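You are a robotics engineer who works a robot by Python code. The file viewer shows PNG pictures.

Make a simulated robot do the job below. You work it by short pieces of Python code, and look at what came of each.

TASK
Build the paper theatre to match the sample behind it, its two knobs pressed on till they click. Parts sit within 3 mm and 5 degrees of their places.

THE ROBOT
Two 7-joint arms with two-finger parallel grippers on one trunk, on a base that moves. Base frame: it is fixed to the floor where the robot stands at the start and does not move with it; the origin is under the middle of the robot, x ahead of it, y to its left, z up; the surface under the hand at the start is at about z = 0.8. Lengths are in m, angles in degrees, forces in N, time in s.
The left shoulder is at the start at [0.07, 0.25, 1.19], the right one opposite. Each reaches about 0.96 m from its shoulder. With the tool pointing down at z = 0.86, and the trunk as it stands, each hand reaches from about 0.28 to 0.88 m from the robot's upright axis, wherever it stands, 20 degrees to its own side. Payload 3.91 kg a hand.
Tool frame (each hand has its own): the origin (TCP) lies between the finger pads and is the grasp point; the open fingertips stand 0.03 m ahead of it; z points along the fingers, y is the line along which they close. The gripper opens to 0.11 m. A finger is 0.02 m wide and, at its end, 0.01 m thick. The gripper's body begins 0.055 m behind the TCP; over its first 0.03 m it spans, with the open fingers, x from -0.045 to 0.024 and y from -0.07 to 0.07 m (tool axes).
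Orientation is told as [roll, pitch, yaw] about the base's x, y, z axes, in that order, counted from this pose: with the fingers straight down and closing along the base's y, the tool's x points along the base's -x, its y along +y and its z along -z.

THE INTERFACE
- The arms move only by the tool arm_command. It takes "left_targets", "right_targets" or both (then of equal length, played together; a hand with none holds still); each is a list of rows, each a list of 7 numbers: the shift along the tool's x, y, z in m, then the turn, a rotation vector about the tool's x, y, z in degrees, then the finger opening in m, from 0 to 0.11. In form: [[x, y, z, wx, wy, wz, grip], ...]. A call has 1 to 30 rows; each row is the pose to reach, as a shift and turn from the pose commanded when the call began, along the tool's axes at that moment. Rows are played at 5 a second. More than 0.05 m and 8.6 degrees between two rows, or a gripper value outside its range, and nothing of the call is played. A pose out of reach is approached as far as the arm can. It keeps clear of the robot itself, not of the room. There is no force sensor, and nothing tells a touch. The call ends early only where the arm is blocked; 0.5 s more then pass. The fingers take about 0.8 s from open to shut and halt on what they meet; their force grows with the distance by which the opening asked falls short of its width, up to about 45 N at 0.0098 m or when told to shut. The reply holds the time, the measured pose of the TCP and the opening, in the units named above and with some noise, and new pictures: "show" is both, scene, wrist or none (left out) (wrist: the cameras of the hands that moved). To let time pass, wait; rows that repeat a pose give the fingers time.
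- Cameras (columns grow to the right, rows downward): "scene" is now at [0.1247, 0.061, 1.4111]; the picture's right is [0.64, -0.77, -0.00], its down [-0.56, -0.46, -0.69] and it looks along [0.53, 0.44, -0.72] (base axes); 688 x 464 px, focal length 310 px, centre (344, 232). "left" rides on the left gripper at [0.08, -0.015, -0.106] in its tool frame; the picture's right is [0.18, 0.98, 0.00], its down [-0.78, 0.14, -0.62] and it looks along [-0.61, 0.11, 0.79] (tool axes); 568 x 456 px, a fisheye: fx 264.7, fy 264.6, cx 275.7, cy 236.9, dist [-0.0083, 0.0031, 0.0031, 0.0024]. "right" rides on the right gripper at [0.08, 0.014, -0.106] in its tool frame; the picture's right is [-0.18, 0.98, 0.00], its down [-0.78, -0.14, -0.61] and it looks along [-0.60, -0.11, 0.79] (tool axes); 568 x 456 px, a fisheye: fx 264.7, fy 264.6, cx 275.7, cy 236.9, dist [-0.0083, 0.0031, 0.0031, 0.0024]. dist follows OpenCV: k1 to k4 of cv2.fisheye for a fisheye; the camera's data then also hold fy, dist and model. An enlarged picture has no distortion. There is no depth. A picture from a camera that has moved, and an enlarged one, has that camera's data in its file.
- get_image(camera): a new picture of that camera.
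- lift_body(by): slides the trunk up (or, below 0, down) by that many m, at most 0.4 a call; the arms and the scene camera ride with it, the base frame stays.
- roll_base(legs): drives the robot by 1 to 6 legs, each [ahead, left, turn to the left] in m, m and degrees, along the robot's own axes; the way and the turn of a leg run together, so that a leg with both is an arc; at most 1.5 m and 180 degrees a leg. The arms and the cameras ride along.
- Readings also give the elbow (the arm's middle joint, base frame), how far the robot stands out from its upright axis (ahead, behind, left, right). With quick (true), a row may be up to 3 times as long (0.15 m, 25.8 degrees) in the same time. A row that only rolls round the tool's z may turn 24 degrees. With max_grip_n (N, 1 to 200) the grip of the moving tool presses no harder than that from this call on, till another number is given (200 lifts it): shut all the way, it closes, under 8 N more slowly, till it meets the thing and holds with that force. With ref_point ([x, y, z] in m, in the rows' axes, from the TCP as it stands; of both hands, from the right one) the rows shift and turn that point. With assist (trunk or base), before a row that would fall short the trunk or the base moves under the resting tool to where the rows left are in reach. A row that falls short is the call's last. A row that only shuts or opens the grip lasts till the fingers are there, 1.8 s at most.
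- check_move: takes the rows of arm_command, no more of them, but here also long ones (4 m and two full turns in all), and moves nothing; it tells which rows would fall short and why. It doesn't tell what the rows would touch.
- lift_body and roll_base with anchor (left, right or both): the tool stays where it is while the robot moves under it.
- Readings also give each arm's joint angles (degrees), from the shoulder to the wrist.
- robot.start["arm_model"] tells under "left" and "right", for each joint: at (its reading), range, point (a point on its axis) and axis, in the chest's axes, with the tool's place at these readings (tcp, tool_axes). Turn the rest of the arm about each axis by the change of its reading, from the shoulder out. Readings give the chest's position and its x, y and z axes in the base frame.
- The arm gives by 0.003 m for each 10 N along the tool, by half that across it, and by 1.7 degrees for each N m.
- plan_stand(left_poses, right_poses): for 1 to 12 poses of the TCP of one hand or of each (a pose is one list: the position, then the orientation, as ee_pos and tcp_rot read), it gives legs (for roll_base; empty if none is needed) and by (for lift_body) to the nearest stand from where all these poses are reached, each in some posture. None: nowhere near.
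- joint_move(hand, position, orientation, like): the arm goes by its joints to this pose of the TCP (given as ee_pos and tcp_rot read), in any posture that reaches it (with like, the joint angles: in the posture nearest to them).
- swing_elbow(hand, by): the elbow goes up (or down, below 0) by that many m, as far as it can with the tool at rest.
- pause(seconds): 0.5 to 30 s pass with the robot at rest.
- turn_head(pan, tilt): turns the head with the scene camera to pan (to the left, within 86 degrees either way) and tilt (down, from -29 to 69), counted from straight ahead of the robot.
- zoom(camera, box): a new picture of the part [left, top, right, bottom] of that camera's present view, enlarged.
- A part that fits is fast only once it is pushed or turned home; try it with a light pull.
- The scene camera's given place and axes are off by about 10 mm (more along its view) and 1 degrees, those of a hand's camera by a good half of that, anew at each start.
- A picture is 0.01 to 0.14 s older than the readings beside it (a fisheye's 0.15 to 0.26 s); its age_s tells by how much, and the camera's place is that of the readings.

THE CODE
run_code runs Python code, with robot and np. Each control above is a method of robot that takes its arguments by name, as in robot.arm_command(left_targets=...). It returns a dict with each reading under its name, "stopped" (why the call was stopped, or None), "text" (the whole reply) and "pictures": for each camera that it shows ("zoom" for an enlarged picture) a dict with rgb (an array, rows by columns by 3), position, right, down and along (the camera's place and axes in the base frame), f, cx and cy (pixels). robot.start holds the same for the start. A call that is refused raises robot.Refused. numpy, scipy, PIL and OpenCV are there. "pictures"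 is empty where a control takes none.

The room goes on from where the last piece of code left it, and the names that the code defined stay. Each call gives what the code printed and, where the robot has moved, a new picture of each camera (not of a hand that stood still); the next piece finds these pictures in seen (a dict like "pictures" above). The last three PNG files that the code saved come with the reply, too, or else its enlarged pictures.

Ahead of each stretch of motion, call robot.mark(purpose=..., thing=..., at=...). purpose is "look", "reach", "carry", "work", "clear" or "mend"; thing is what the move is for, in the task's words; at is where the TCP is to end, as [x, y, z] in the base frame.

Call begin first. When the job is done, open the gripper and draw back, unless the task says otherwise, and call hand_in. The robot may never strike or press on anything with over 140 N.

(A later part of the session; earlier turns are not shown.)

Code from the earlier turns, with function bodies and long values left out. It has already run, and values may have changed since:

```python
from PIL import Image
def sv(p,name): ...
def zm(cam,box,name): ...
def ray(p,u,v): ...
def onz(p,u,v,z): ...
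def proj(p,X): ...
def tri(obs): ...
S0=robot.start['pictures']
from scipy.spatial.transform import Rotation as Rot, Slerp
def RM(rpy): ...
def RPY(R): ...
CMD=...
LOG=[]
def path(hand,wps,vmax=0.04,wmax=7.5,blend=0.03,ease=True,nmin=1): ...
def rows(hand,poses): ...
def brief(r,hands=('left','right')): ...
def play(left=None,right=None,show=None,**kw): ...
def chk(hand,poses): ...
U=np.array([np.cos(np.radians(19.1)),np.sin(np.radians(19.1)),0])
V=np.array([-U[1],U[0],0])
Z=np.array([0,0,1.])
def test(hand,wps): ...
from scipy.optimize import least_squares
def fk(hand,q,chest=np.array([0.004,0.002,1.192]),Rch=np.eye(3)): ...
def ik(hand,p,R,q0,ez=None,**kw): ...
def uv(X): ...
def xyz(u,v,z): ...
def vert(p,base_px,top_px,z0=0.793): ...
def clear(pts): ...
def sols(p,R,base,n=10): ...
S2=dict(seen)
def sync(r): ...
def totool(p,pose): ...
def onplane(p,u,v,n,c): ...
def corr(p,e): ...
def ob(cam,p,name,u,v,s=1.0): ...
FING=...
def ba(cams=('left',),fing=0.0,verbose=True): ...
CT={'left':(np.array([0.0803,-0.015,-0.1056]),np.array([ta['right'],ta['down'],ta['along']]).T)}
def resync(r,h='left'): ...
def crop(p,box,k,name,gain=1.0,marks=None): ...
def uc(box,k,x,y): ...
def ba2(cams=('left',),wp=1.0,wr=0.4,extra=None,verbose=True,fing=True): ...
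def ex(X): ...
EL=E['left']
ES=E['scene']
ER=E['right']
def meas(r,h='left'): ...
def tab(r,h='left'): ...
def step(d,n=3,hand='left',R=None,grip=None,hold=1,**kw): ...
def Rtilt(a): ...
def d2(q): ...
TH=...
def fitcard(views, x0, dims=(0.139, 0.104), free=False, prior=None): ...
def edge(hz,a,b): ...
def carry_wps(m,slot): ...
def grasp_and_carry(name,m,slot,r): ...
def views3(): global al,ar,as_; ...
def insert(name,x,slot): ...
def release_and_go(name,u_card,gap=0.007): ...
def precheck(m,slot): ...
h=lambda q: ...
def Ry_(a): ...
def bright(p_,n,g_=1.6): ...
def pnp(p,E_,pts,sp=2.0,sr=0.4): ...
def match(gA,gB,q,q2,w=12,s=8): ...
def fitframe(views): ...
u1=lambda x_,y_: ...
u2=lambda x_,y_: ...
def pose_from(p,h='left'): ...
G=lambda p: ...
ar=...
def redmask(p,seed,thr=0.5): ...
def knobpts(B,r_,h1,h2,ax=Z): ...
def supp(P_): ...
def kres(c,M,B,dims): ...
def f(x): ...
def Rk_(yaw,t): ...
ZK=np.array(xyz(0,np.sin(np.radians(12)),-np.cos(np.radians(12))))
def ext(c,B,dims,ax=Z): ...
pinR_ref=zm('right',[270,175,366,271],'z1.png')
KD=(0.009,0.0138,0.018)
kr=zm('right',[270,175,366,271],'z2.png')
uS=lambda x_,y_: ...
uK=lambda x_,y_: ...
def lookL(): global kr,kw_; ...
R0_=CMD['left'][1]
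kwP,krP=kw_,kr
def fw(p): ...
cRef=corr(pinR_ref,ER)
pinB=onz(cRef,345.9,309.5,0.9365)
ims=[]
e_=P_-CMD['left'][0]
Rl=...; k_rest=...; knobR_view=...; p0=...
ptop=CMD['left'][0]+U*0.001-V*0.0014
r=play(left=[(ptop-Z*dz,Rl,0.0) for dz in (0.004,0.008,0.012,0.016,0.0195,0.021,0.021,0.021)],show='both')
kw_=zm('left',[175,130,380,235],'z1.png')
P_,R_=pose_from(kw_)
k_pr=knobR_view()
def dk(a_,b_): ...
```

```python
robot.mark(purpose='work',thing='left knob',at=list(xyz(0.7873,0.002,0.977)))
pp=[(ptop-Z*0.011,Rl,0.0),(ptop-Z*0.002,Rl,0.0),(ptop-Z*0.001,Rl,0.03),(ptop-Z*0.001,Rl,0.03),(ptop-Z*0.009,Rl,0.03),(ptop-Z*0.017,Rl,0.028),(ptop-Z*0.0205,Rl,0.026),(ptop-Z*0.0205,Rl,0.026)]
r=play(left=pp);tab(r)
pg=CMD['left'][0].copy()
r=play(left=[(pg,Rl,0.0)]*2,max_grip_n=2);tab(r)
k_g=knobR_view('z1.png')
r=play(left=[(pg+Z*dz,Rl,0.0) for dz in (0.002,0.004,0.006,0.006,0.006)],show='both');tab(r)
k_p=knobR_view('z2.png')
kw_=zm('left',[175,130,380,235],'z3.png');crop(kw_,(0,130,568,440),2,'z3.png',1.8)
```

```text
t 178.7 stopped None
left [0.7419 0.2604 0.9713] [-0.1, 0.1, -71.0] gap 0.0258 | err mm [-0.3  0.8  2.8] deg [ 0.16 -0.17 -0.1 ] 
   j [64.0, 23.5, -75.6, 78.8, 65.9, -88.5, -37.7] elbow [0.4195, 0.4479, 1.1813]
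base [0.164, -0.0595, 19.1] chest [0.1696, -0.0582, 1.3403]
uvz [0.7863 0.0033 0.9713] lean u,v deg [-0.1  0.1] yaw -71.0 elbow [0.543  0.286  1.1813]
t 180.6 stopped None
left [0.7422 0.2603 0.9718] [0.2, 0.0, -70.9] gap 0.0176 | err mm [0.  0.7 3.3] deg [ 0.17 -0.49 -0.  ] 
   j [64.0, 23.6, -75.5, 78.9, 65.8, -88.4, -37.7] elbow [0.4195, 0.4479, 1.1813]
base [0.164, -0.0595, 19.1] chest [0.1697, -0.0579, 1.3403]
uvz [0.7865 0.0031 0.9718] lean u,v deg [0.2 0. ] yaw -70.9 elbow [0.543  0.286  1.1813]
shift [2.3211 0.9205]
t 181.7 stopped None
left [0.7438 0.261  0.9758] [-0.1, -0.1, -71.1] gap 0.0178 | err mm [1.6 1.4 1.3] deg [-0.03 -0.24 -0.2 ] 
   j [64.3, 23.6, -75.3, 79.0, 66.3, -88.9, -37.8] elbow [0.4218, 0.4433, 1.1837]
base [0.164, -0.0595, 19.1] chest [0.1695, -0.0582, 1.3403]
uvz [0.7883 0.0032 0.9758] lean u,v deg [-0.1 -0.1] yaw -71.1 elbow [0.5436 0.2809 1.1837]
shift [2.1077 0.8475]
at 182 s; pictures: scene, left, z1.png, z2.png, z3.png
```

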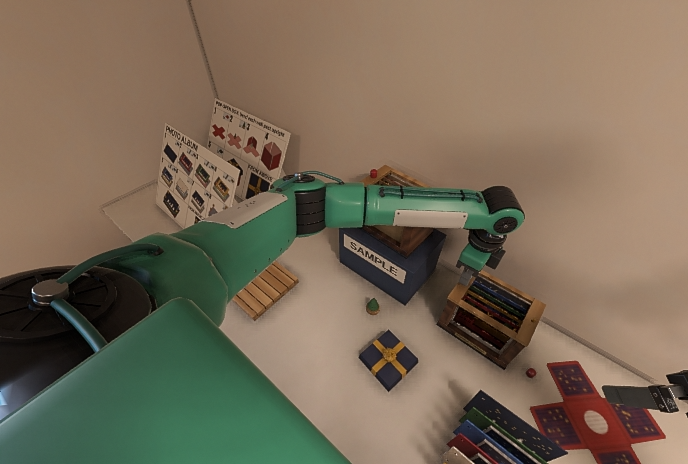

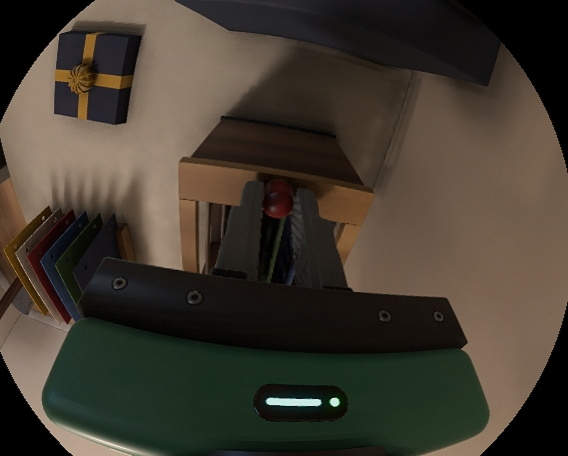

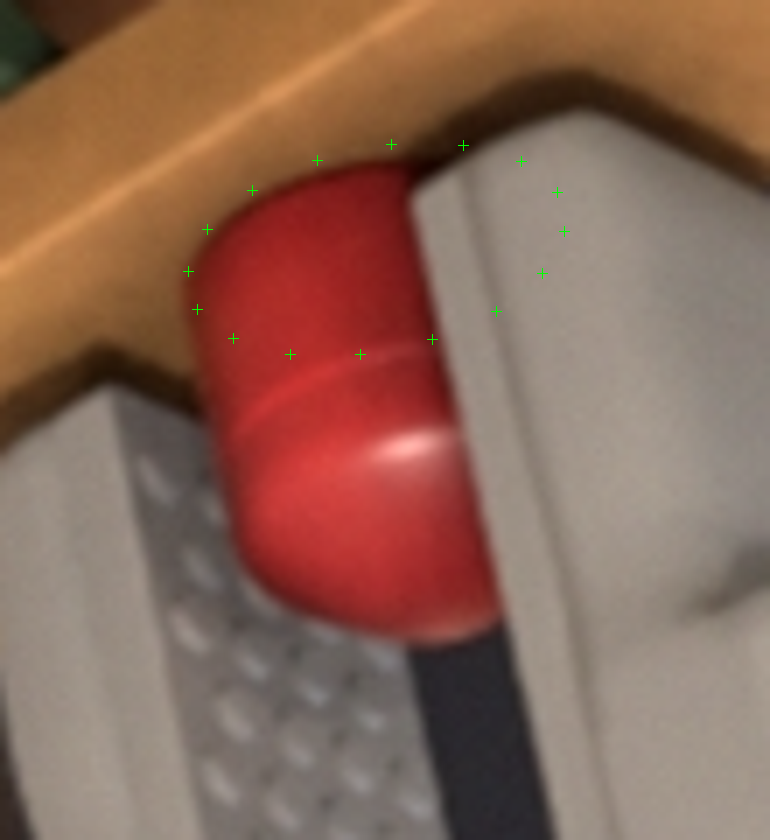

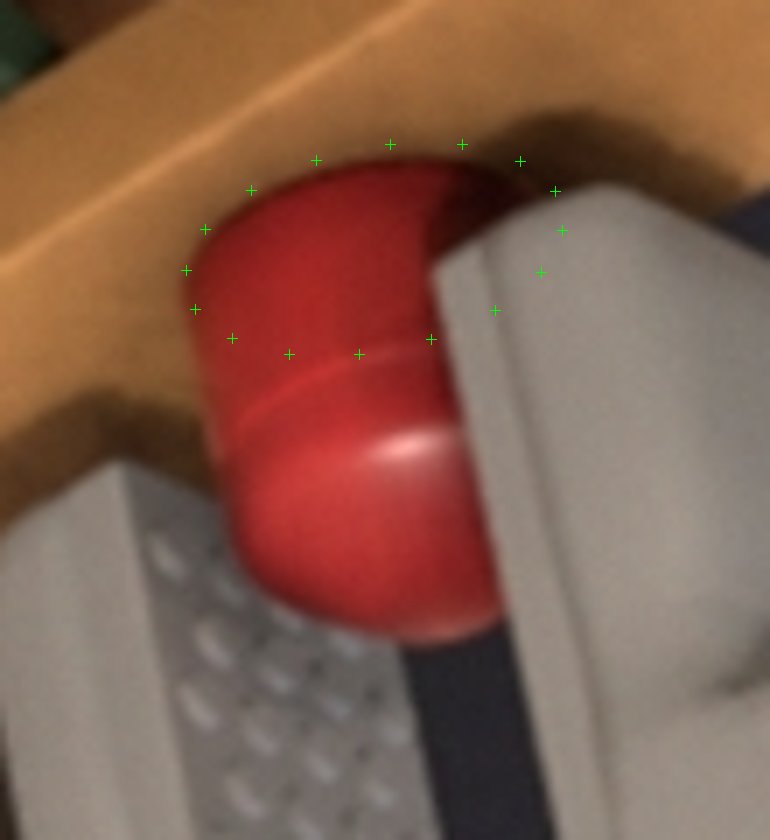

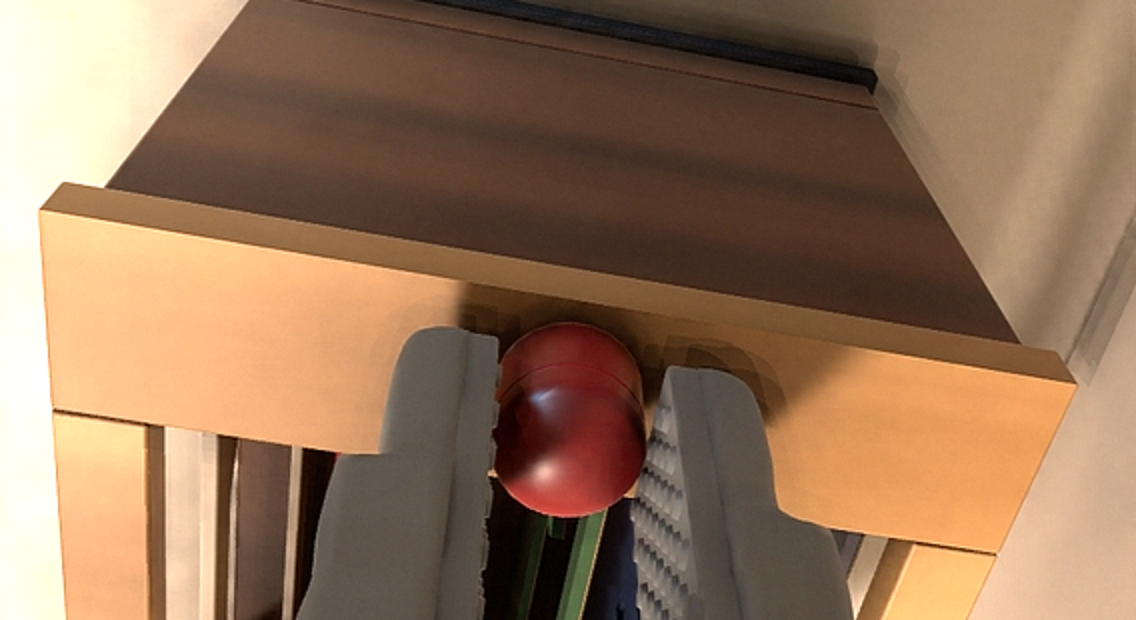

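```python
gA_=zm('right',[125,190,221,286],'z1.png');gB_=zm('right',[335,155,431,251],'z2.png')
bright(gA_,'z1.png',1.3);bright(gB_,'z2.png',1.3)
RP=meas(r,'right');tr_=totool(gA_,RP);print(tr_['position'],tr_['right'],tr_['down'],tr_['along'])
cs_=corr(r['pictures']['scene'],ES)
print('album top corners',uv(onz(cs_,482,390,0.92)),uv(onz(cs_,568,451,0.92)))
print([(np.round(totool(l['pictures']['right'],meas(l,'right'))['position'],4)) for l in LOG if 'right' in l['pictures']], totool(S0['right'],meas(robot.start,'right'))['position'], totool(S2['right'],(np.array([0.6899,-0.0581,1.1413]),RM([-0.2,-19.7,68.4])))['position'])
```

```text
[ 0.0802  0.0142 -0.105 ] [-0.1753  0.9845 -0.0008] [-0.7746 -0.1384 -0.617 ] [-0.6077 -0.1076  0.7868]
album top corners [ 0.5872 -0.1291  0.92  ] [ 0.5881 -0.2795  0.92  ]
[array([ 0.0798,  0.0143, -0.1055])] [ 0.0796  0.013  -0.1079] [ 0.0802  0.0136 -0.1061]
at 182 s; pictures: z1.png, z2.png
```

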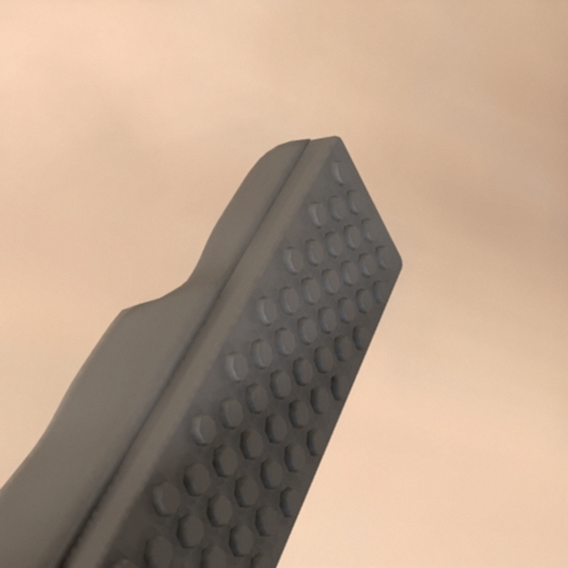

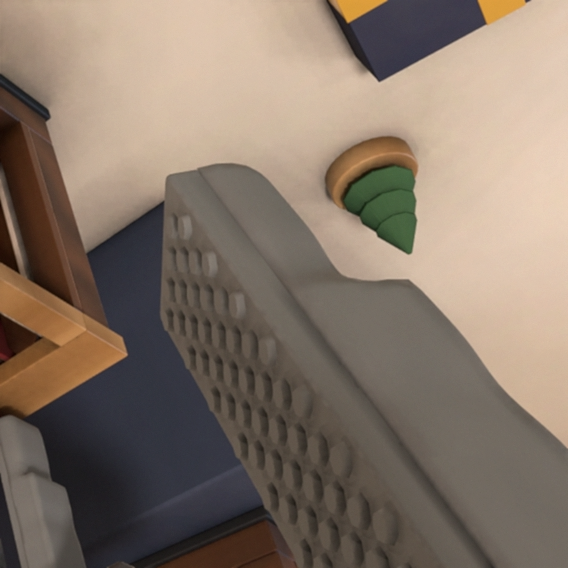

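```python
Bn=np.array([[-0.1778,0.9841,0],[-0.7766,-0.1404,-0.6142],[-0.6043,-0.1092,0.7892]]).T
CT['right']=(np.array([0.080,0.014,-0.106]),Bn)
def astool(p):
    q=dict(p);q['position']=CT['right'][0];q['right'],q['down'],q['along']=Bn.T;return q
Lc=[onplane(corr(p,EL),*q,[0,1,0],T[1]) for p,q,T in FING[:4]];print(Lc)
mir=np.array([1,-1,1])
FR_=[(astool(gB_),(167,175),Lc[0]*mir),(astool(gB_),(161,321),Lc[1]*mir),(astool(gA_),(339,136),Lc[2]*mir),(astool(gA_),(403,266),Lc[3]*mir)]
def f(e):
    res=[(proj(corr(p,e),T)[0]-q)/5 for p,q,T in FR_]
    res+=[(proj(corr(pinR_ref,e),xyz(0.7868,0.0022,0.9365))[0]-(345.9,309.5))/4]
    res+=[(proj(corr(ar,e),TH[n])[0]-q)/3 for n,q in dict(BRt=(64.5,244),FLt=(522,246),FRt=(242,78)).items()]
    return np.r_[np.concatenate(res),e/np.array([3.5,3.5,7,.5,.5,.5])]
s_=least_squares(f,ER);ER2=s_.x;print(ER.round(2),ER2.round(2),s_.fun.round(1))
kk=zm('right',[198,68,294,164],'t.png');Mk=redmask(kk,(304,330))
s_=least_squares(lambda x:kres(corr(kk,ER2),Mk,xyz(x[0]/1000,x[1]/1000,0.80),KD),[755,-216]);print('knob R',s_.x)
KR=xyz(s_.x[0]/1000,s_.x[1]/1000,0.809)
# left: open, draw up and back to where its camera sees the right pin
p0,R0_,_=CMD['left']
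RobsL=Rot.from_rotvec(-U*np.radians(18)).as_matrix()@RM([0,0,-55])
pl=[(p0,R0_,0.03),(p0+Z*0.008,R0_,0.034),(p0+Z*0.024,R0_,0.04)]
sv_=[CMD['left'][0].copy(),CMD['left'][1],CMD['left'][2]];CMD['left']=[pl[-1][0],R0_,0.04]
pl+=path('left',[(xyz(0.76,0.002,1.035),R0_,0.06),(xyz(0.63,0.04,1.07),RobsL,0.11)],vmax=0.03,blend=0.03);CMD['left']=sv_
RkR=Rot.from_rotvec(U*np.radians(12)).as_matrix()@RM([0,0,109.1])
gR=KR-ZK*0.0265
CMD['right'][0],CMD['right'][1]=pose_from(gA_,'right')
pr=path('right',[(xyz(0.73,-0.275,1.02),Rot.from_rotvec(U*np.radians(14)).as_matrix()@RM([0,0,100]),0.06),(gR+Z*0.085-V*0.022,RkR,0.04),(gR+Z*0.03,RkR,0.04)],vmax=0.032,blend=0.03);pr+=[pr[-1]]
print(len(pl),len(pr));a1=chk('left',pl);a2=chk('right',pr)
assert 'every row' in a1['text'] and 'every row' in a2['text']
robot.mark(purpose='reach',thing='right knob',at=list(gR))
r=play(left=pl,right=pr,show='both',max_grip_n=200);tab(r,'right')
kh=zm('right',[225,110,335,250],'z1.png');bright(kh,'z1.png',1.3);print(uv(pose_from(kh,'right')[0]),RPY(pose_from(kh,'right')[1]))
```

```text
[array([ 0.0111, -0.056 ,  0.0287]), array([-0.008 , -0.056 ,  0.0287]), array([0.0102, 0.056 , 0.0313]), array([-0.0092,  0.056 ,  0.0309])]
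[ 0.79 -2.03  2.7  -0.05  0.11  0.45] [ 2.5  -1.89  4.71  0.24  0.03  0.7 ] [-0.1  0.7  0.1 -0.   0.3 -0.2  0.  -0.3 -0.2  1.3 -0.2 -0.1  0.5 -0.1 -0.3 -1.3  0.7 -0.5  0.7  0.5  0.1  1.4]
knob R [ 752.7213 -218.0821]
11 13
every row is in reach
every row is in reach
t 185.2 stopped None
left [0.5833 0.2433 1.0705] [-4.7, -17.4, -54.3] gap 0.1096 | err mm [ 1.1 -0.6  0.5] deg [ 0.13 -0.36  0.04] 
   j [56.5, 46.1, -63.2, 118.0, 77.6, -85.0, -9.6] elbow [0.2885, 0.544, 1.1869]
right [0.7856 0.0339 0.8626] [0.4, -11.7, 108.8] gap 0.04 | err mm [ 1.2 -1.1 -2.3] deg [-0.41  0.27 -0.22] 
   j [59.5, 28.7, -85.6, 78.3, 73.5, -65.6, -40.3] elbow [0.6668, -0.3352, 1.1581]
base [0.164, -0.0595, 19.1] chest [0.1678, -0.0578, 1.3399]
uvz [ 0.7534 -0.225   0.8626] lean u,v deg [-0.34 11.62] yaw 108.8 elbow [ 0.5204 -0.5349  1.1581]
[ 0.753  -0.2241  0.8665] [  0.3865 -11.8551 108.7444]
at 185 s; pictures: scene, right, left, t.png, z1.png
```

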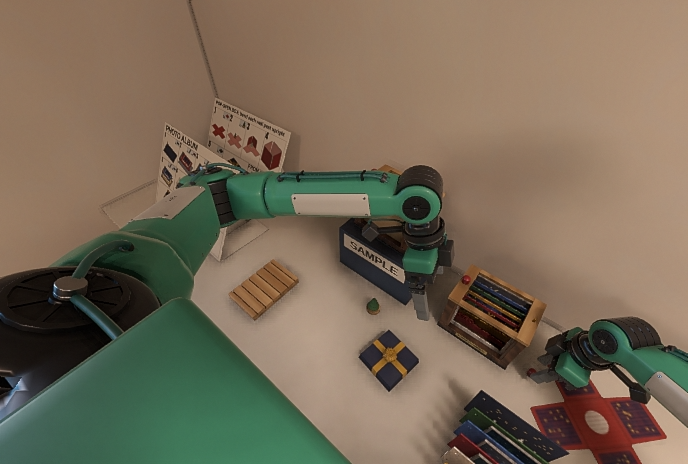

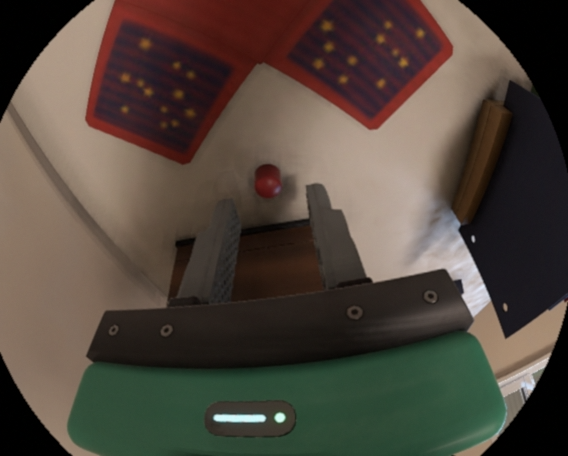

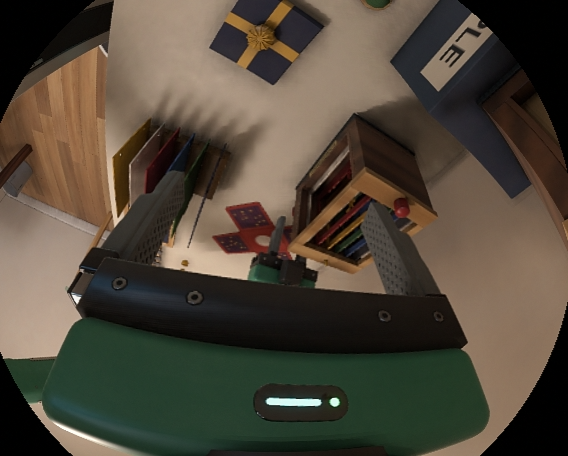

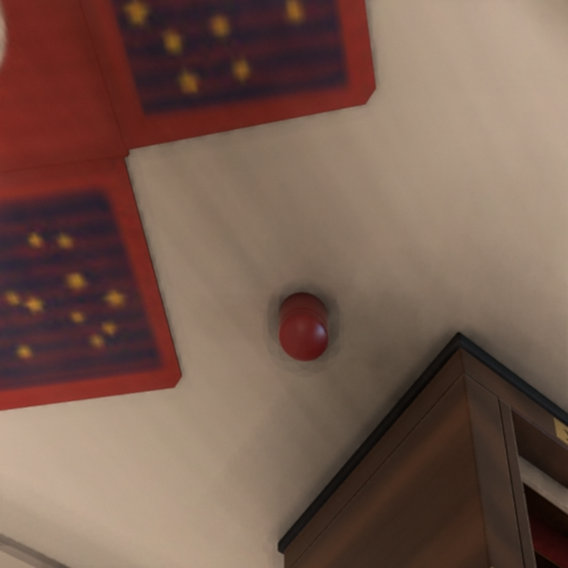

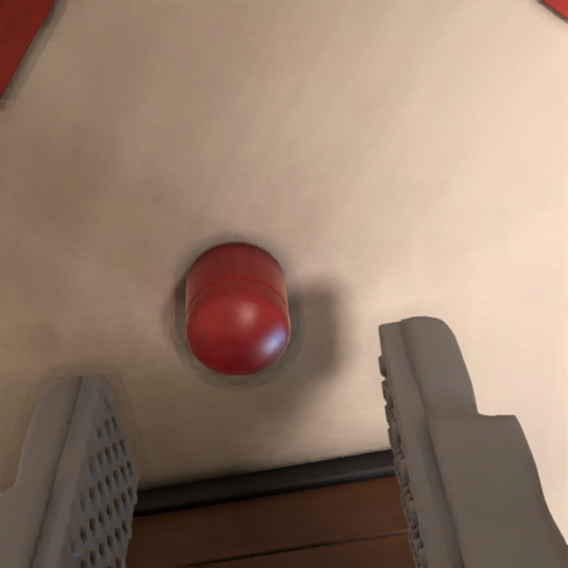

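```python
kh=zm('right',[225,110,335,250],'t.png');Ph,Rh_=pose_from(kh,'right');print(uv(Ph))
ck=corr(kh,ER2)
s_=least_squares(lambda x:ext(ck,xyz(*(x/1000)),KD)-[185.5,291,242,375],[753,-217,800]);print('free z',s_.x.round(1),s_.fun.round(1))
s_=least_squares(lambda x:ext(ck,xyz(x[0]/1000,x[1]/1000,0.80),KD)-[185.5,291,242,375],[753,-217]);print(s_.x.round(1),s_.fun.round(1))
KRm=xyz(s_.x[0]/1000,s_.x[1]/1000,0.809)
print('plate edge',[uv(onz(ck,*q,0.80)) for q in ((140,491),(390,450))])
pinL_ref=zm('left',[278,205,374,301],'z1.png');bright(pinL_ref,'z1.png',1.6)
pinS_ref2=zm('scene',[445,262,560,339],'z2.png');bright(pinS_ref2,'z2.png')
```

```text
[ 0.753  -0.2241  0.8665]
free z [ 754.5 -216.2  801.5] [ 0.5 -0.5 -0.4  0.4]
[ 754.6 -215.1] [ 1.  -1.1  0.2 -0.3]
plate edge [array([ 0.7873, -0.1656,  0.8   ]), array([ 0.7308, -0.1652,  0.8   ])]
at 185 s; pictures: t.png, z1.png, z2.png
```

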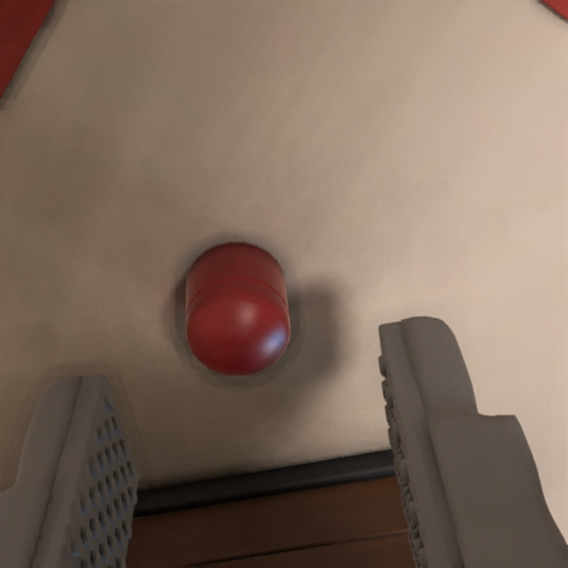

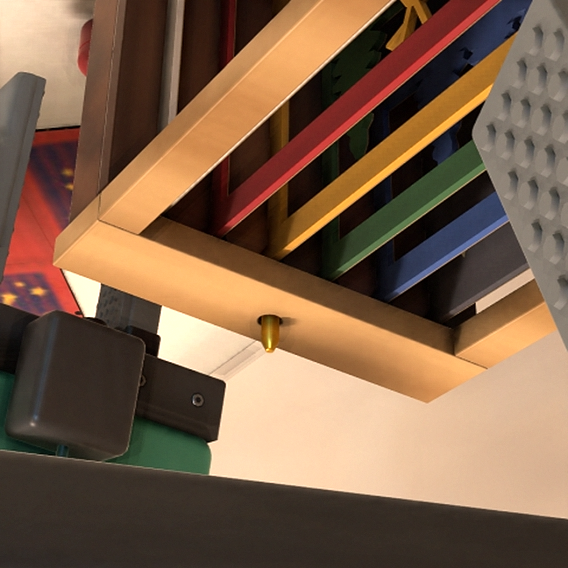

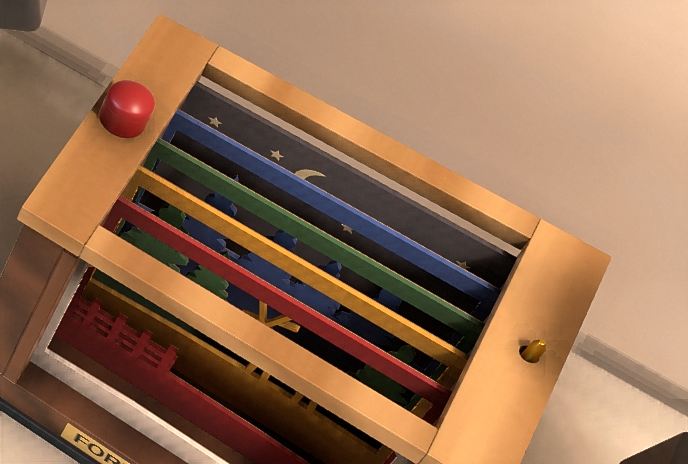

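```python
KRm=xyz(0.7546,-0.2156,0.8097);gR=KRm-ZK*0.0265;p0,R0_,_=CMD['right'];d=gR-Ph;dh=d*np.array([1,1,0]);print(uv(d))
robot.mark(purpose='reach',thing='right knob',at=list(gR))
pp=[(p0+dh+Z*d[2]*f,R0_,gq) for f,gq in ((0.25,0.037),(0.6,0.032),(0.88,0.028),(1.0,0.028),(1.0,0.028))]
r=play(right=pp);tab(r,'right')
Pz=pose_from(robot.get_image(camera='right')['pictures']['right'],'right')[0];print('off',(uv(Pz-gR)*1000).round(1))
if abs(Pz[2]-gR[2])<0.0028 and np.linalg.norm((Pz-gR)[:2])<0.0035:
    r=play(right=[(CMD['right'][0],R0_,0.0)]*2,show='both',max_grip_n=200);tab(r,'right')
    kg=zm('right',[222,150,318,246],'z1.png');bright(kg,'z1.png',1.5);print(uv(pose_from(kg,'right')[0]))
```

```text
[ 0.0016  0.003  -0.0309]
t 187.1 stopped None
right [0.785  0.0394 0.8342] [0.2, -12.1, 108.7] gap 0.0281 | err mm [0.1 1.  0.2] deg [ 0.03  0.22 -0.36] 
   j [57.3, 26.7, -85.7, 74.3, 72.6, -63.1, -42.1] elbow [0.6557, -0.3246, 1.1419]
base [0.164, -0.0595, 19.1] chest [0.1678, -0.0576, 1.3399]
uvz [ 0.7547 -0.2196  0.8342] lean u,v deg [-0.12 12.01] yaw 108.7 elbow [ 0.5134 -0.5213  1.1419]
off [-0.9  1.7 -0.6]
t 187.8 stopped None
right [0.7855 0.0391 0.8342] [0.3, -12.1, 108.7] gap 0.0159 | err mm [0.6 0.7 0.2] deg [-0.    0.31 -0.34] 
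   j [57.3, 26.6, -85.7, 74.2, 72.7, -63.2, -42.2] elbow [0.6557, -0.3246, 1.1419]
base [0.164, -0.0595, 19.1] chest [0.1678, -0.0577, 1.3399]
uvz [ 0.7551 -0.2201  0.8342] lean u,v deg [-0.22 12.01] yaw 108.7 elbow [ 0.5134 -0.5213  1.1419]
[ 0.7537 -0.2204  0.8341]
at 188 s; pictures: scene, right, z1.png
```

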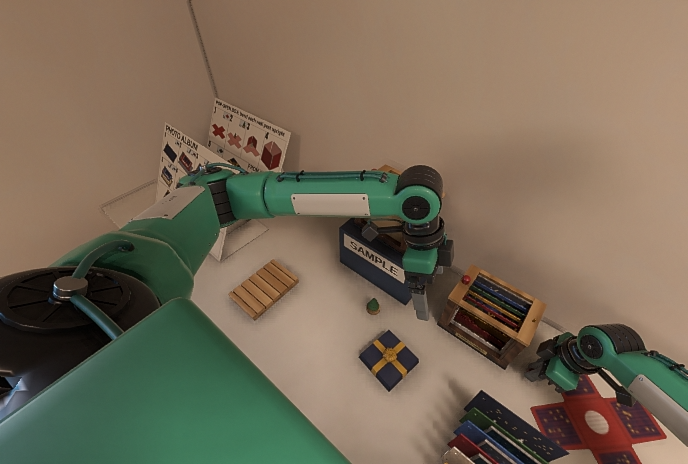

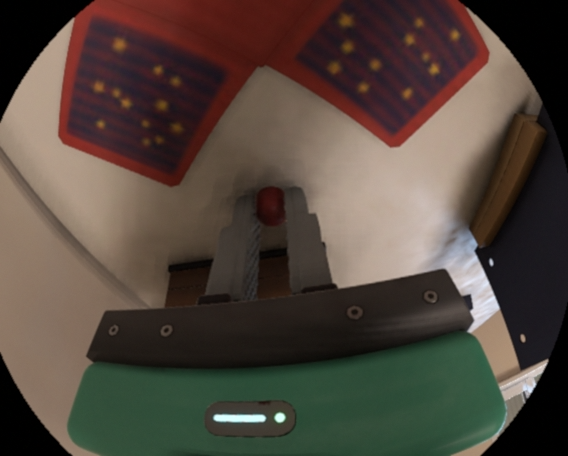

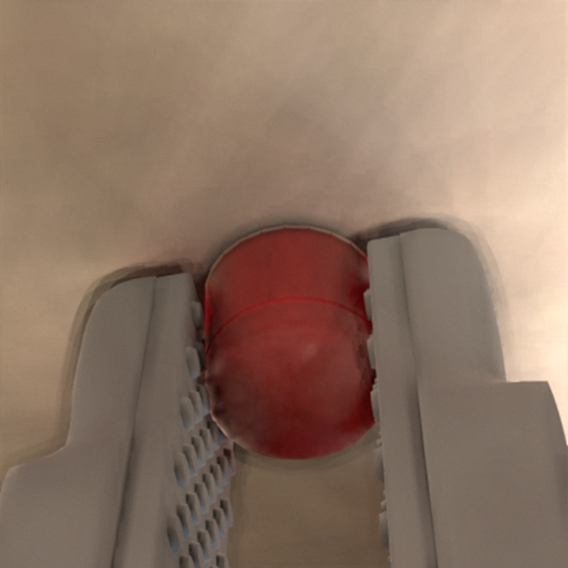

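```python
Pg,Rg=pose_from(kg,'right');c=corr(kg,ER2)
s_=least_squares(lambda x:(ext(c,xyz(x[0]/1000,x[1]/1000,0.80),KD)-[204,386,226,459])*[1,1,1,1],[754,-215]);print(s_.x.round(2),s_.fun.round(1))
BtR=Rg.T@(xyz(s_.x[0]/1000,s_.x[1]/1000,0.80)-Pg);AtR=Rg.T@Z;print('knob bottom in tool',BtR,AtR)
off=Rg@BtR;e_=Pg-CMD['right'][0]
hov=xyz(0.7868,-0.1562,0.951)-off-e_;h_=uv(hov);p0,R0_,_=CMD['right'];a_=uv(p0)
robot.mark(purpose='carry',thing='right knob',at=list(hov-Z*0.014))
pp=path('right',[(xyz(a_[0]+0.005,a_[1]-0.002,0.93),None,0),(xyz(a_[0]+0.015,a_[1]+0.008,1.0),None,0),(xyz(h_[0],h_[1],1.0),None,0),(hov,None,0)],vmax=0.028,blend=0.025)
pp+=[pp[-1]];print(len(pp));rr=chk('right',pp);assert 'every row' in rr['text']
r=play(right=pp,show='both');tab(r,'right')
def lookR():
    global kwR,klv
    kwR=zm('right',[165,130,375,240],'z1.png');crop(kwR,(0,110,568,450),2,'z1.png',1.4);P_,R_=pose_from(kwR,'right');print('tcp',uv(P_),RPY(R_),'knob bottom',uv(P_+R_@BtR),'err',(uv(P_-CMD['right'][0])*1000).round(1))
    klv=zm('left',[278,205,374,301],'z2.png')
    A=np.concatenate([pinL_ref['rgb'][280:440,200:340],klv['rgb'][280:440,200:340]],1)
    Image.fromarray(np.clip(A*1.7,0,255).astype(np.uint8)).resize((1120,640),Image.BICUBIC).save('z2.png')
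    sh=np.array([np.array(match(G(pinL_ref),G(klv),q,q)[0])-q for q in ((140,225),(455,345),(282,255),(57,255))]);print('shift',sh.round(1).tolist());return sh[:3].mean(0)
shR=lookR();crop(pinS_ref2,(410,200,630,464),4,'z3.png',1.5)
```

```text
[ 753.28 -217.46] [-2.2  2.1 -0.7  1.2]
knob bottom in tool [0.0043 0.0002 0.0339] [-0.2082  0.0067 -0.9781]
12
every row is in reach
t 190.4 stopped None
right [0.7974 0.1087 0.9859] [0.3, -12.1, 108.7] gap 0.0159 | err mm [0.8 1.5 0.9] deg [-0.    0.31 -0.34] 
   j [69.0, 22.3, -82.1, 78.3, 78.1, -75.9, -35.3] elbow [0.6909, -0.2797, 1.2086]
base [0.164, -0.0595, 19.1] chest [0.169, -0.057, 1.3397]
uvz [ 0.7891 -0.1582  0.9859] lean u,v deg [-0.22 12.01] yaw 108.7 elbow [ 0.5613 -0.4904  1.2086]
tcp [ 0.7875 -0.1573  0.9862] [  0.3326 -12.1736 108.7426] knob bottom [ 0.7871 -0.1543  0.9521] err [-0.3  2.   1.1]
shift [[2.1, 0.3], [4.7, 1.0], [2.6, -0.0], [1.2, 0.6]]
at 190 s; pictures: scene, right, z1.png, z2.png, z3.png
```

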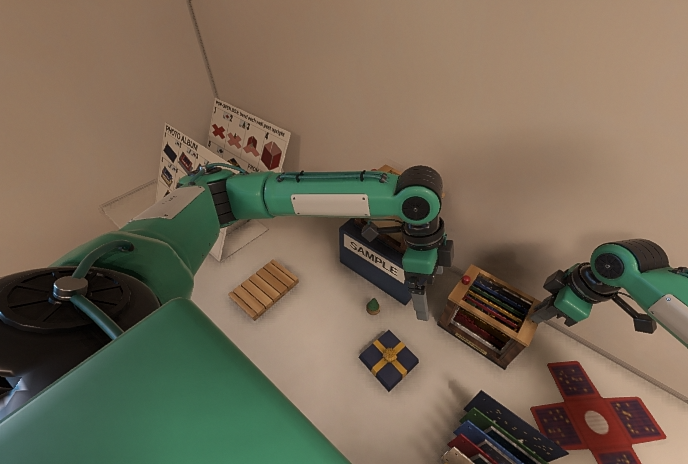

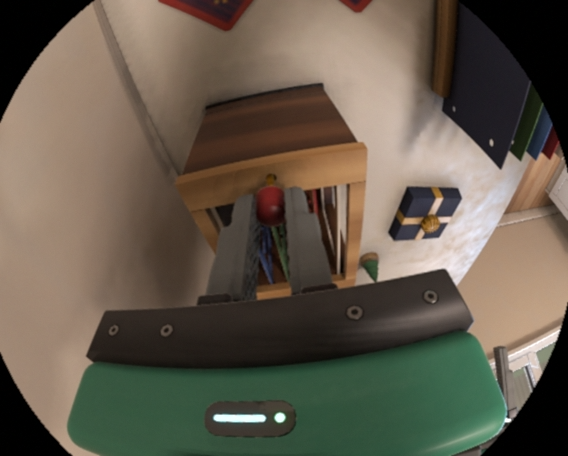

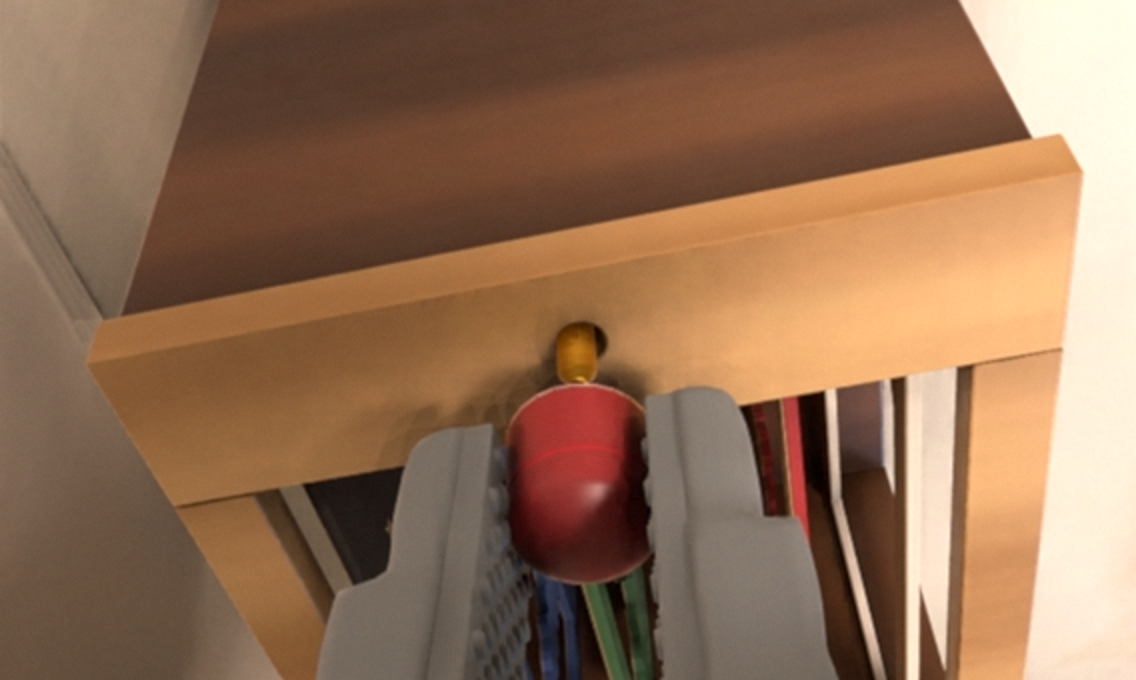

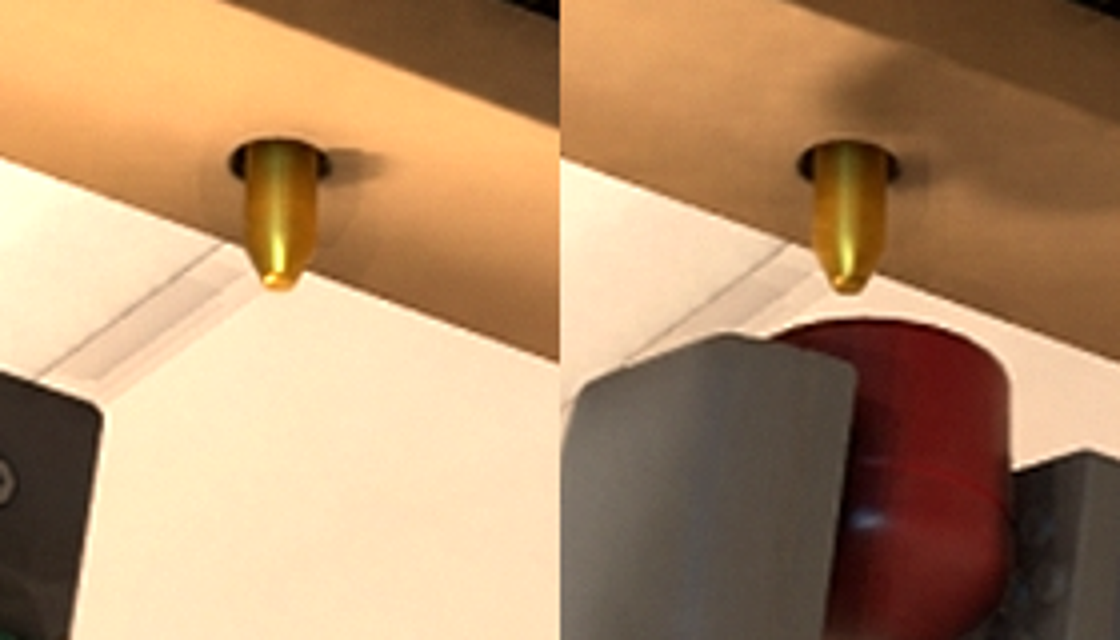

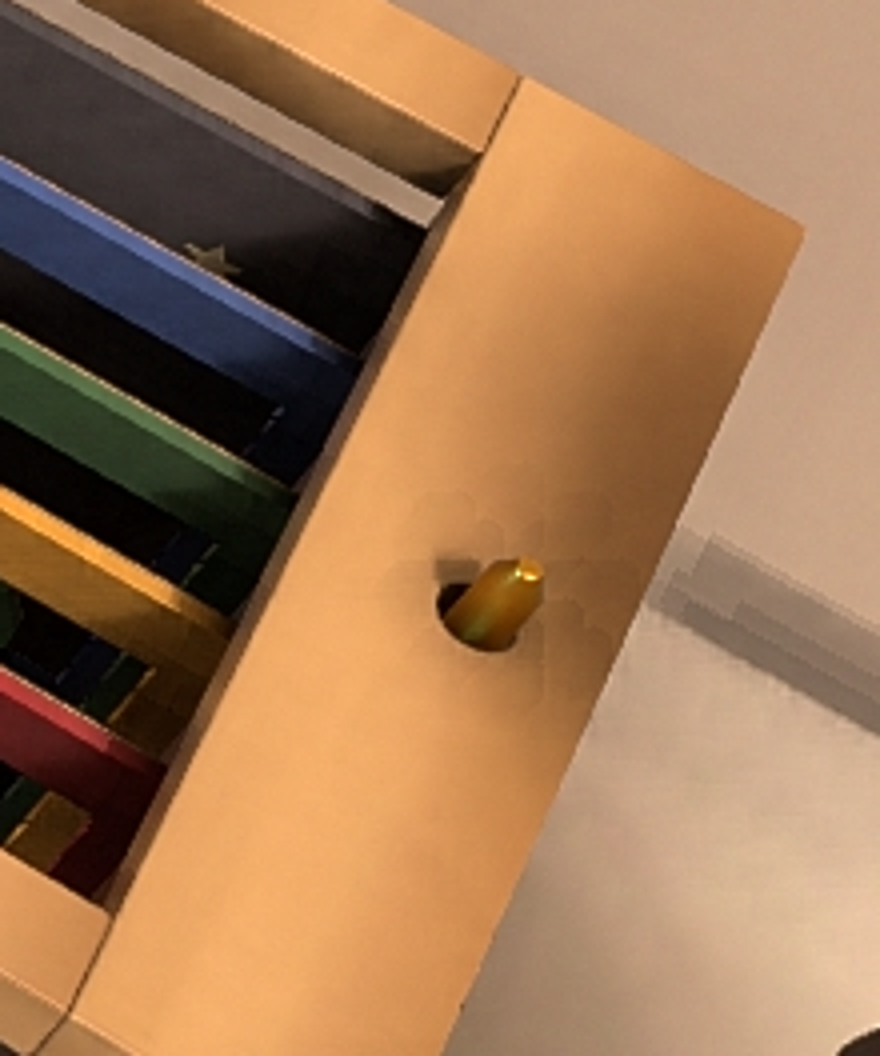

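```python
c=corr(kwR,ER2);uK=lambda x_,y_:uc((0,110),2,x_,y_)
P_,R_=pose_from(kwR,'right');Bk=P_+R_@BtR
for z in (0.935,0.9365,0.938):
    fK={n:uv(onz(c,*uK(*q),z)) for n,q in dict(BR=(88,362),FR=(1082,172),pin=(576.5,341),hole=(582,341)).items()}
    print(z,fK,'w',np.linalg.norm(fK['BR']-fK['FR']).round(4))
e0=[uK(508,0)[0],uK(657,0)[0],uK(0,383)[1],uK(0,585)[1]]
s_=least_squares(lambda x:ext(c,xyz(x[0]/1000,x[1]/1000,Bk[2]),KD,R_@AtR)-e0,[787,-155]);print('knob by outline',s_.x.round(2),s_.fun.round(1),uv(Bk))
cl_=corr(klv,EL);uL=lambda x_,y_:uc((200,280),4,x_-560,y_)
pinT=onz(cl_,*uL(846,288),0.9455);o,d=ray(cl_,*uL(846,288));n_=np.cross(d,Z);n_/=np.linalg.norm(n_);print('pin tip',uv(pinT),'n',uv(n_))
def offs(q):
    o2,d2_=ray(cl_,*uL(*q));t2=((pinT-o2)[:2]@d2_[:2])/(d2_[:2]@d2_[:2]);X_=o2+d2_*t2;return round((X_-pinT)@n_*1000,2),X_[2].round(4)
print('outline',offs((1010,400)),offs((1010,500)),'pin sides',offs((814,200)),offs((888,200)),'knob near bottom edge',offs((880,317)))
```

```text
0.935 {'BR': array([ 0.8473, -0.1673,  0.935 ]), 'FR': array([ 0.7241, -0.1667,  0.935 ]), 'pin': array([ 0.7863, -0.1565,  0.935 ]), 'hole': array([ 0.7856, -0.1564,  0.935 ])} w 0.1232
0.9365 {'BR': array([ 0.8464, -0.1683,  0.9365]), 'FR': array([ 0.7246, -0.1677,  0.9365]), 'pin': array([ 0.7861, -0.1577,  0.9365]), 'hole': array([ 0.7854, -0.1575,  0.9365])} w 0.1218
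0.938 {'BR': array([ 0.8455, -0.1693,  0.938 ]), 'FR': array([ 0.7251, -0.1687,  0.938 ]), 'pin': array([ 0.786 , -0.1588,  0.938 ]), 'hole': array([ 0.7853, -0.1586,  0.938 ])} w 0.1204
knob by outline [ 787.26 -154.4 ] [-2.6  2.4  0.5 -0.2] [ 0.7871 -0.1543  0.9521]
pin tip [ 0.7891 -0.1564  0.9455] n [-0.836  -0.5487  0.    ]
outline (np.float64(-10.9), np.float64(0.9538)) (np.float64(-10.91), np.float64(0.9613)) pin sides (np.float64(2.28), np.float64(0.9387)) (np.float64(-2.71), np.float64(0.9384)) knob near bottom edge (np.float64(-2.3), np.float64(0.9477))
at 190 s; pictures: none, as the robot has not moved
```

```python
p0,R0_,_=CMD['right'];cor=-U*0.001-V*0.0014
r=play(right=[(p0+cor-Z*dz,R0_,0.0) for dz in (0.002,0.005,0.0065,0.0065)],show='both');tab(r,'right')
shR=lookR()
```

```text
t 191.3 stopped None
right [0.7972 0.1065 0.978 ] [0.3, -12.1, 108.7] gap 0.0159 | err mm [ 1.1  0.9 -0.5] deg [-0.    0.31 -0.34] 
   j [68.4, 22.5, -82.2, 78.1, 77.7, -75.3, -35.6] elbow [0.6897, -0.2827, 1.2049]
base [0.164, -0.0595, 19.1] chest [0.169, -0.0567, 1.3397]
uvz [ 0.7882 -0.1602  0.978 ] lean u,v deg [-0.22 12.01] yaw 108.7 elbow [ 0.5592 -0.4928  1.2049]
tcp [ 0.7869 -0.1601  0.9778] [  0.2589 -12.0811 108.6712] knob bottom [ 0.7865 -0.1572  0.9437] err [ 0.1  0.6 -0.7]
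shift [[2.1, 0.3], [4.9, 1.0], [2.5, -0.1], [1.5, -0.1]]
at 191 s; pictures: scene, right, z1.png, z2.png
```

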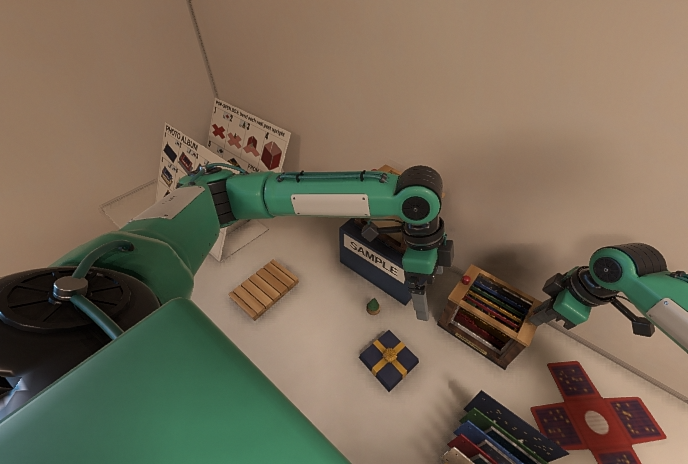

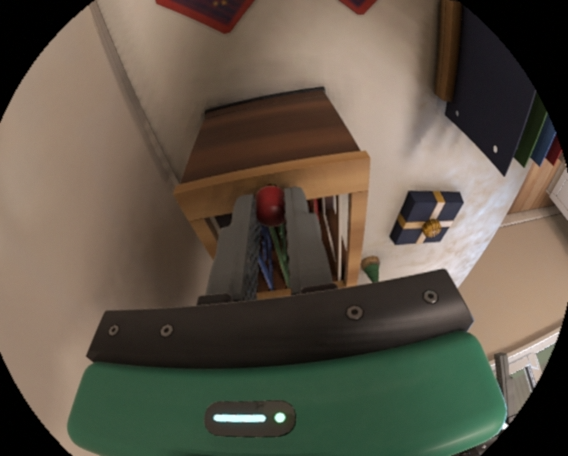

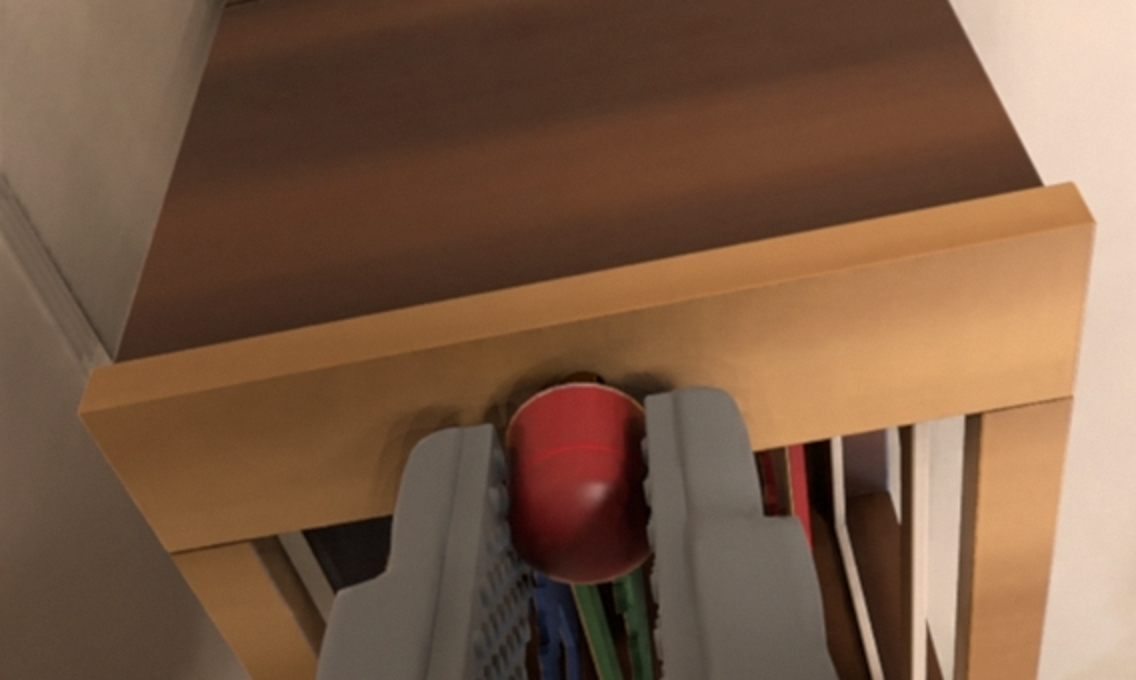

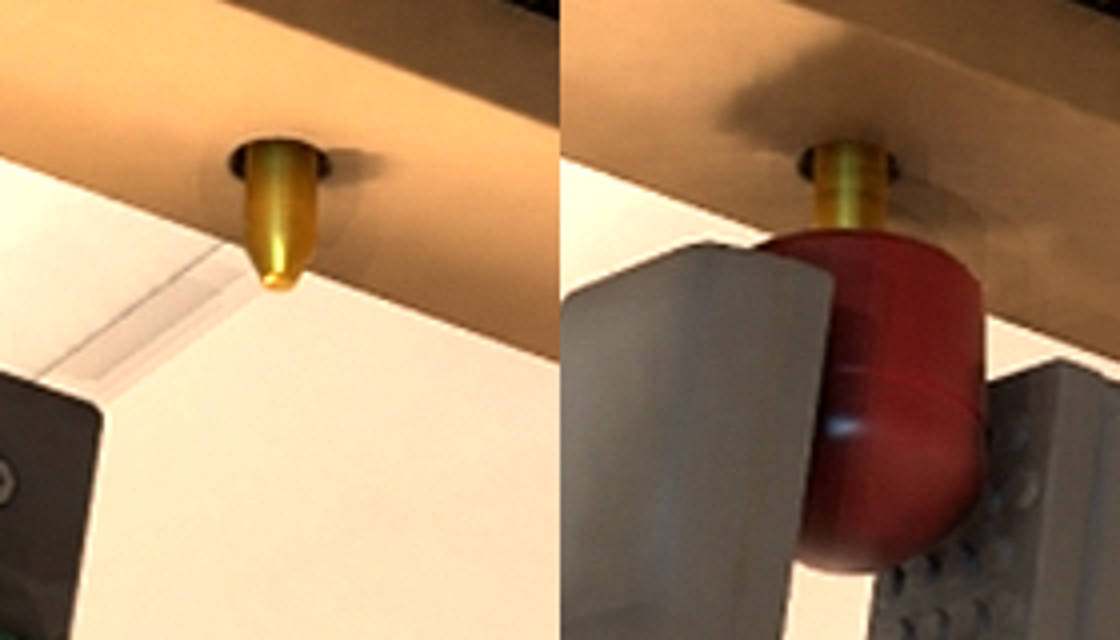

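```python
c=corr(kwR,ER2);P_,R_=pose_from(kwR,'right');Bk=P_+R_@BtR
for z in (0.9325,0.9335,0.935):
    fK={n:uv(onz(c,*uK(*q),z)) for n,q in dict(BR=(79,413),FR=(1096,222)).items()};mid=(fK['BR']+fK['FR'])/2
    pin=mid+np.array([0.0006,0.0105,0]);print(z,'w',np.linalg.norm(fK['BR']-fK['FR']).round(4),'pin',pin,'knob-pin',((uv(Bk)-pin)*1000).round(1))
print('outline',offs((984,310)),'near bottom edge',offs((855,228)))
```

```text
0.9325 w 0.1249 pin [ 0.7864 -0.1563  0.9325] knob-pin [ 0.2 -0.9 11.2]
0.9335 w 0.124 pin [ 0.7863 -0.157   0.9335] knob-pin [ 0.3 -0.2 10.2]
0.935 w 0.1225 pin [ 0.7861 -0.1581  0.935 ] knob-pin [0.5 0.9 8.7]
outline (np.float64(-9.18), np.float64(0.9469)) near bottom edge (np.float64(-0.53), np.float64(0.9408))
at 191 s; pictures: none, as the robot has not moved
```

```python
p0,R0_,_=CMD['right'];cor=-U*0.0002+V*0.0005
r=play(right=[(p0+cor-Z*dz,R0_,0.0) for dz in (0.002,0.005,0.008,0.0105,0.0105)]);tab(r,'right')
shR=lookR();P_,R_=pose_from(kwR,'right');Bk=P_+R_@BtR;e_=P_-CMD['right'][0]
if Bk[2]<0.9355:
    p0=CMD['right'][0].copy();RkR_=lambda t:Rot.from_rotvec(U*np.radians(t-12)).as_matrix()@R0_
    Rr=RkR_(0);topR=np.array([Bk[0],Bk[1],0.9335+0.019+0.007+0.03])-e_
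    robot.mark(purpose='work',thing='right knob',at=list(topR+e_-Z*0.007))
    pp=[(p0,R0_,0.028),(p0+Z*0.007,R0_,0.028),(p0+Z*0.018+V*0.001,RkR_(8),0.028),(topR+Z*0.002-V*0.001,RkR_(3),0.028),(topR+Z*0.002,Rr,0.016),(topR,Rr,0.0),(topR,Rr,0.0)]
    r=play(right=pp,show='both');tab(r,'right')
    k0=zm('left',[278,205,374,301],'z3.png');crop(k0,(200,280,340,440),5,'z3.png',1.7)
    kwR=zm('right',[165,130,375,240],'z1.png');crop(kwR,(0,110,568,450),2,'z1.png',1.4);P_,R_=pose_from(kwR,'right');print('tip',uv(P_+R_[:,2]*0.03),'knob',uv(Bk))
```

```text
t 192.6 stopped None
right [0.796  0.1068 0.9703] [0.3, -12.0, 108.8] gap 0.016 | err mm [0.3 0.8 2.3] deg [-0.1   0.28 -0.24] 
   j [67.8, 22.1, -82.3, 77.2, 77.4, -74.9, -36.1] elbow [0.6876, -0.2828, 1.202]
base [0.164, -0.0596, 19.1] chest [0.1666, -0.0575, 1.3404]
uvz [ 0.7871 -0.1595  0.9703] lean u,v deg [-0.24 11.91] yaw 108.8 elbow [ 0.5572 -0.4922  1.202 ]
tcp [ 0.7878 -0.1597  0.9714] [  0.1986 -12.1335 108.6829] knob bottom [ 0.7875 -0.1567  0.9374] err [1.2 0.5 3.4]
shift [[6.1, -1.7], [8.0, -1.0], [6.2, -1.9], [5.2, -1.4]]
at 193 s; pictures: scene, right, z1.png, z2.png
```

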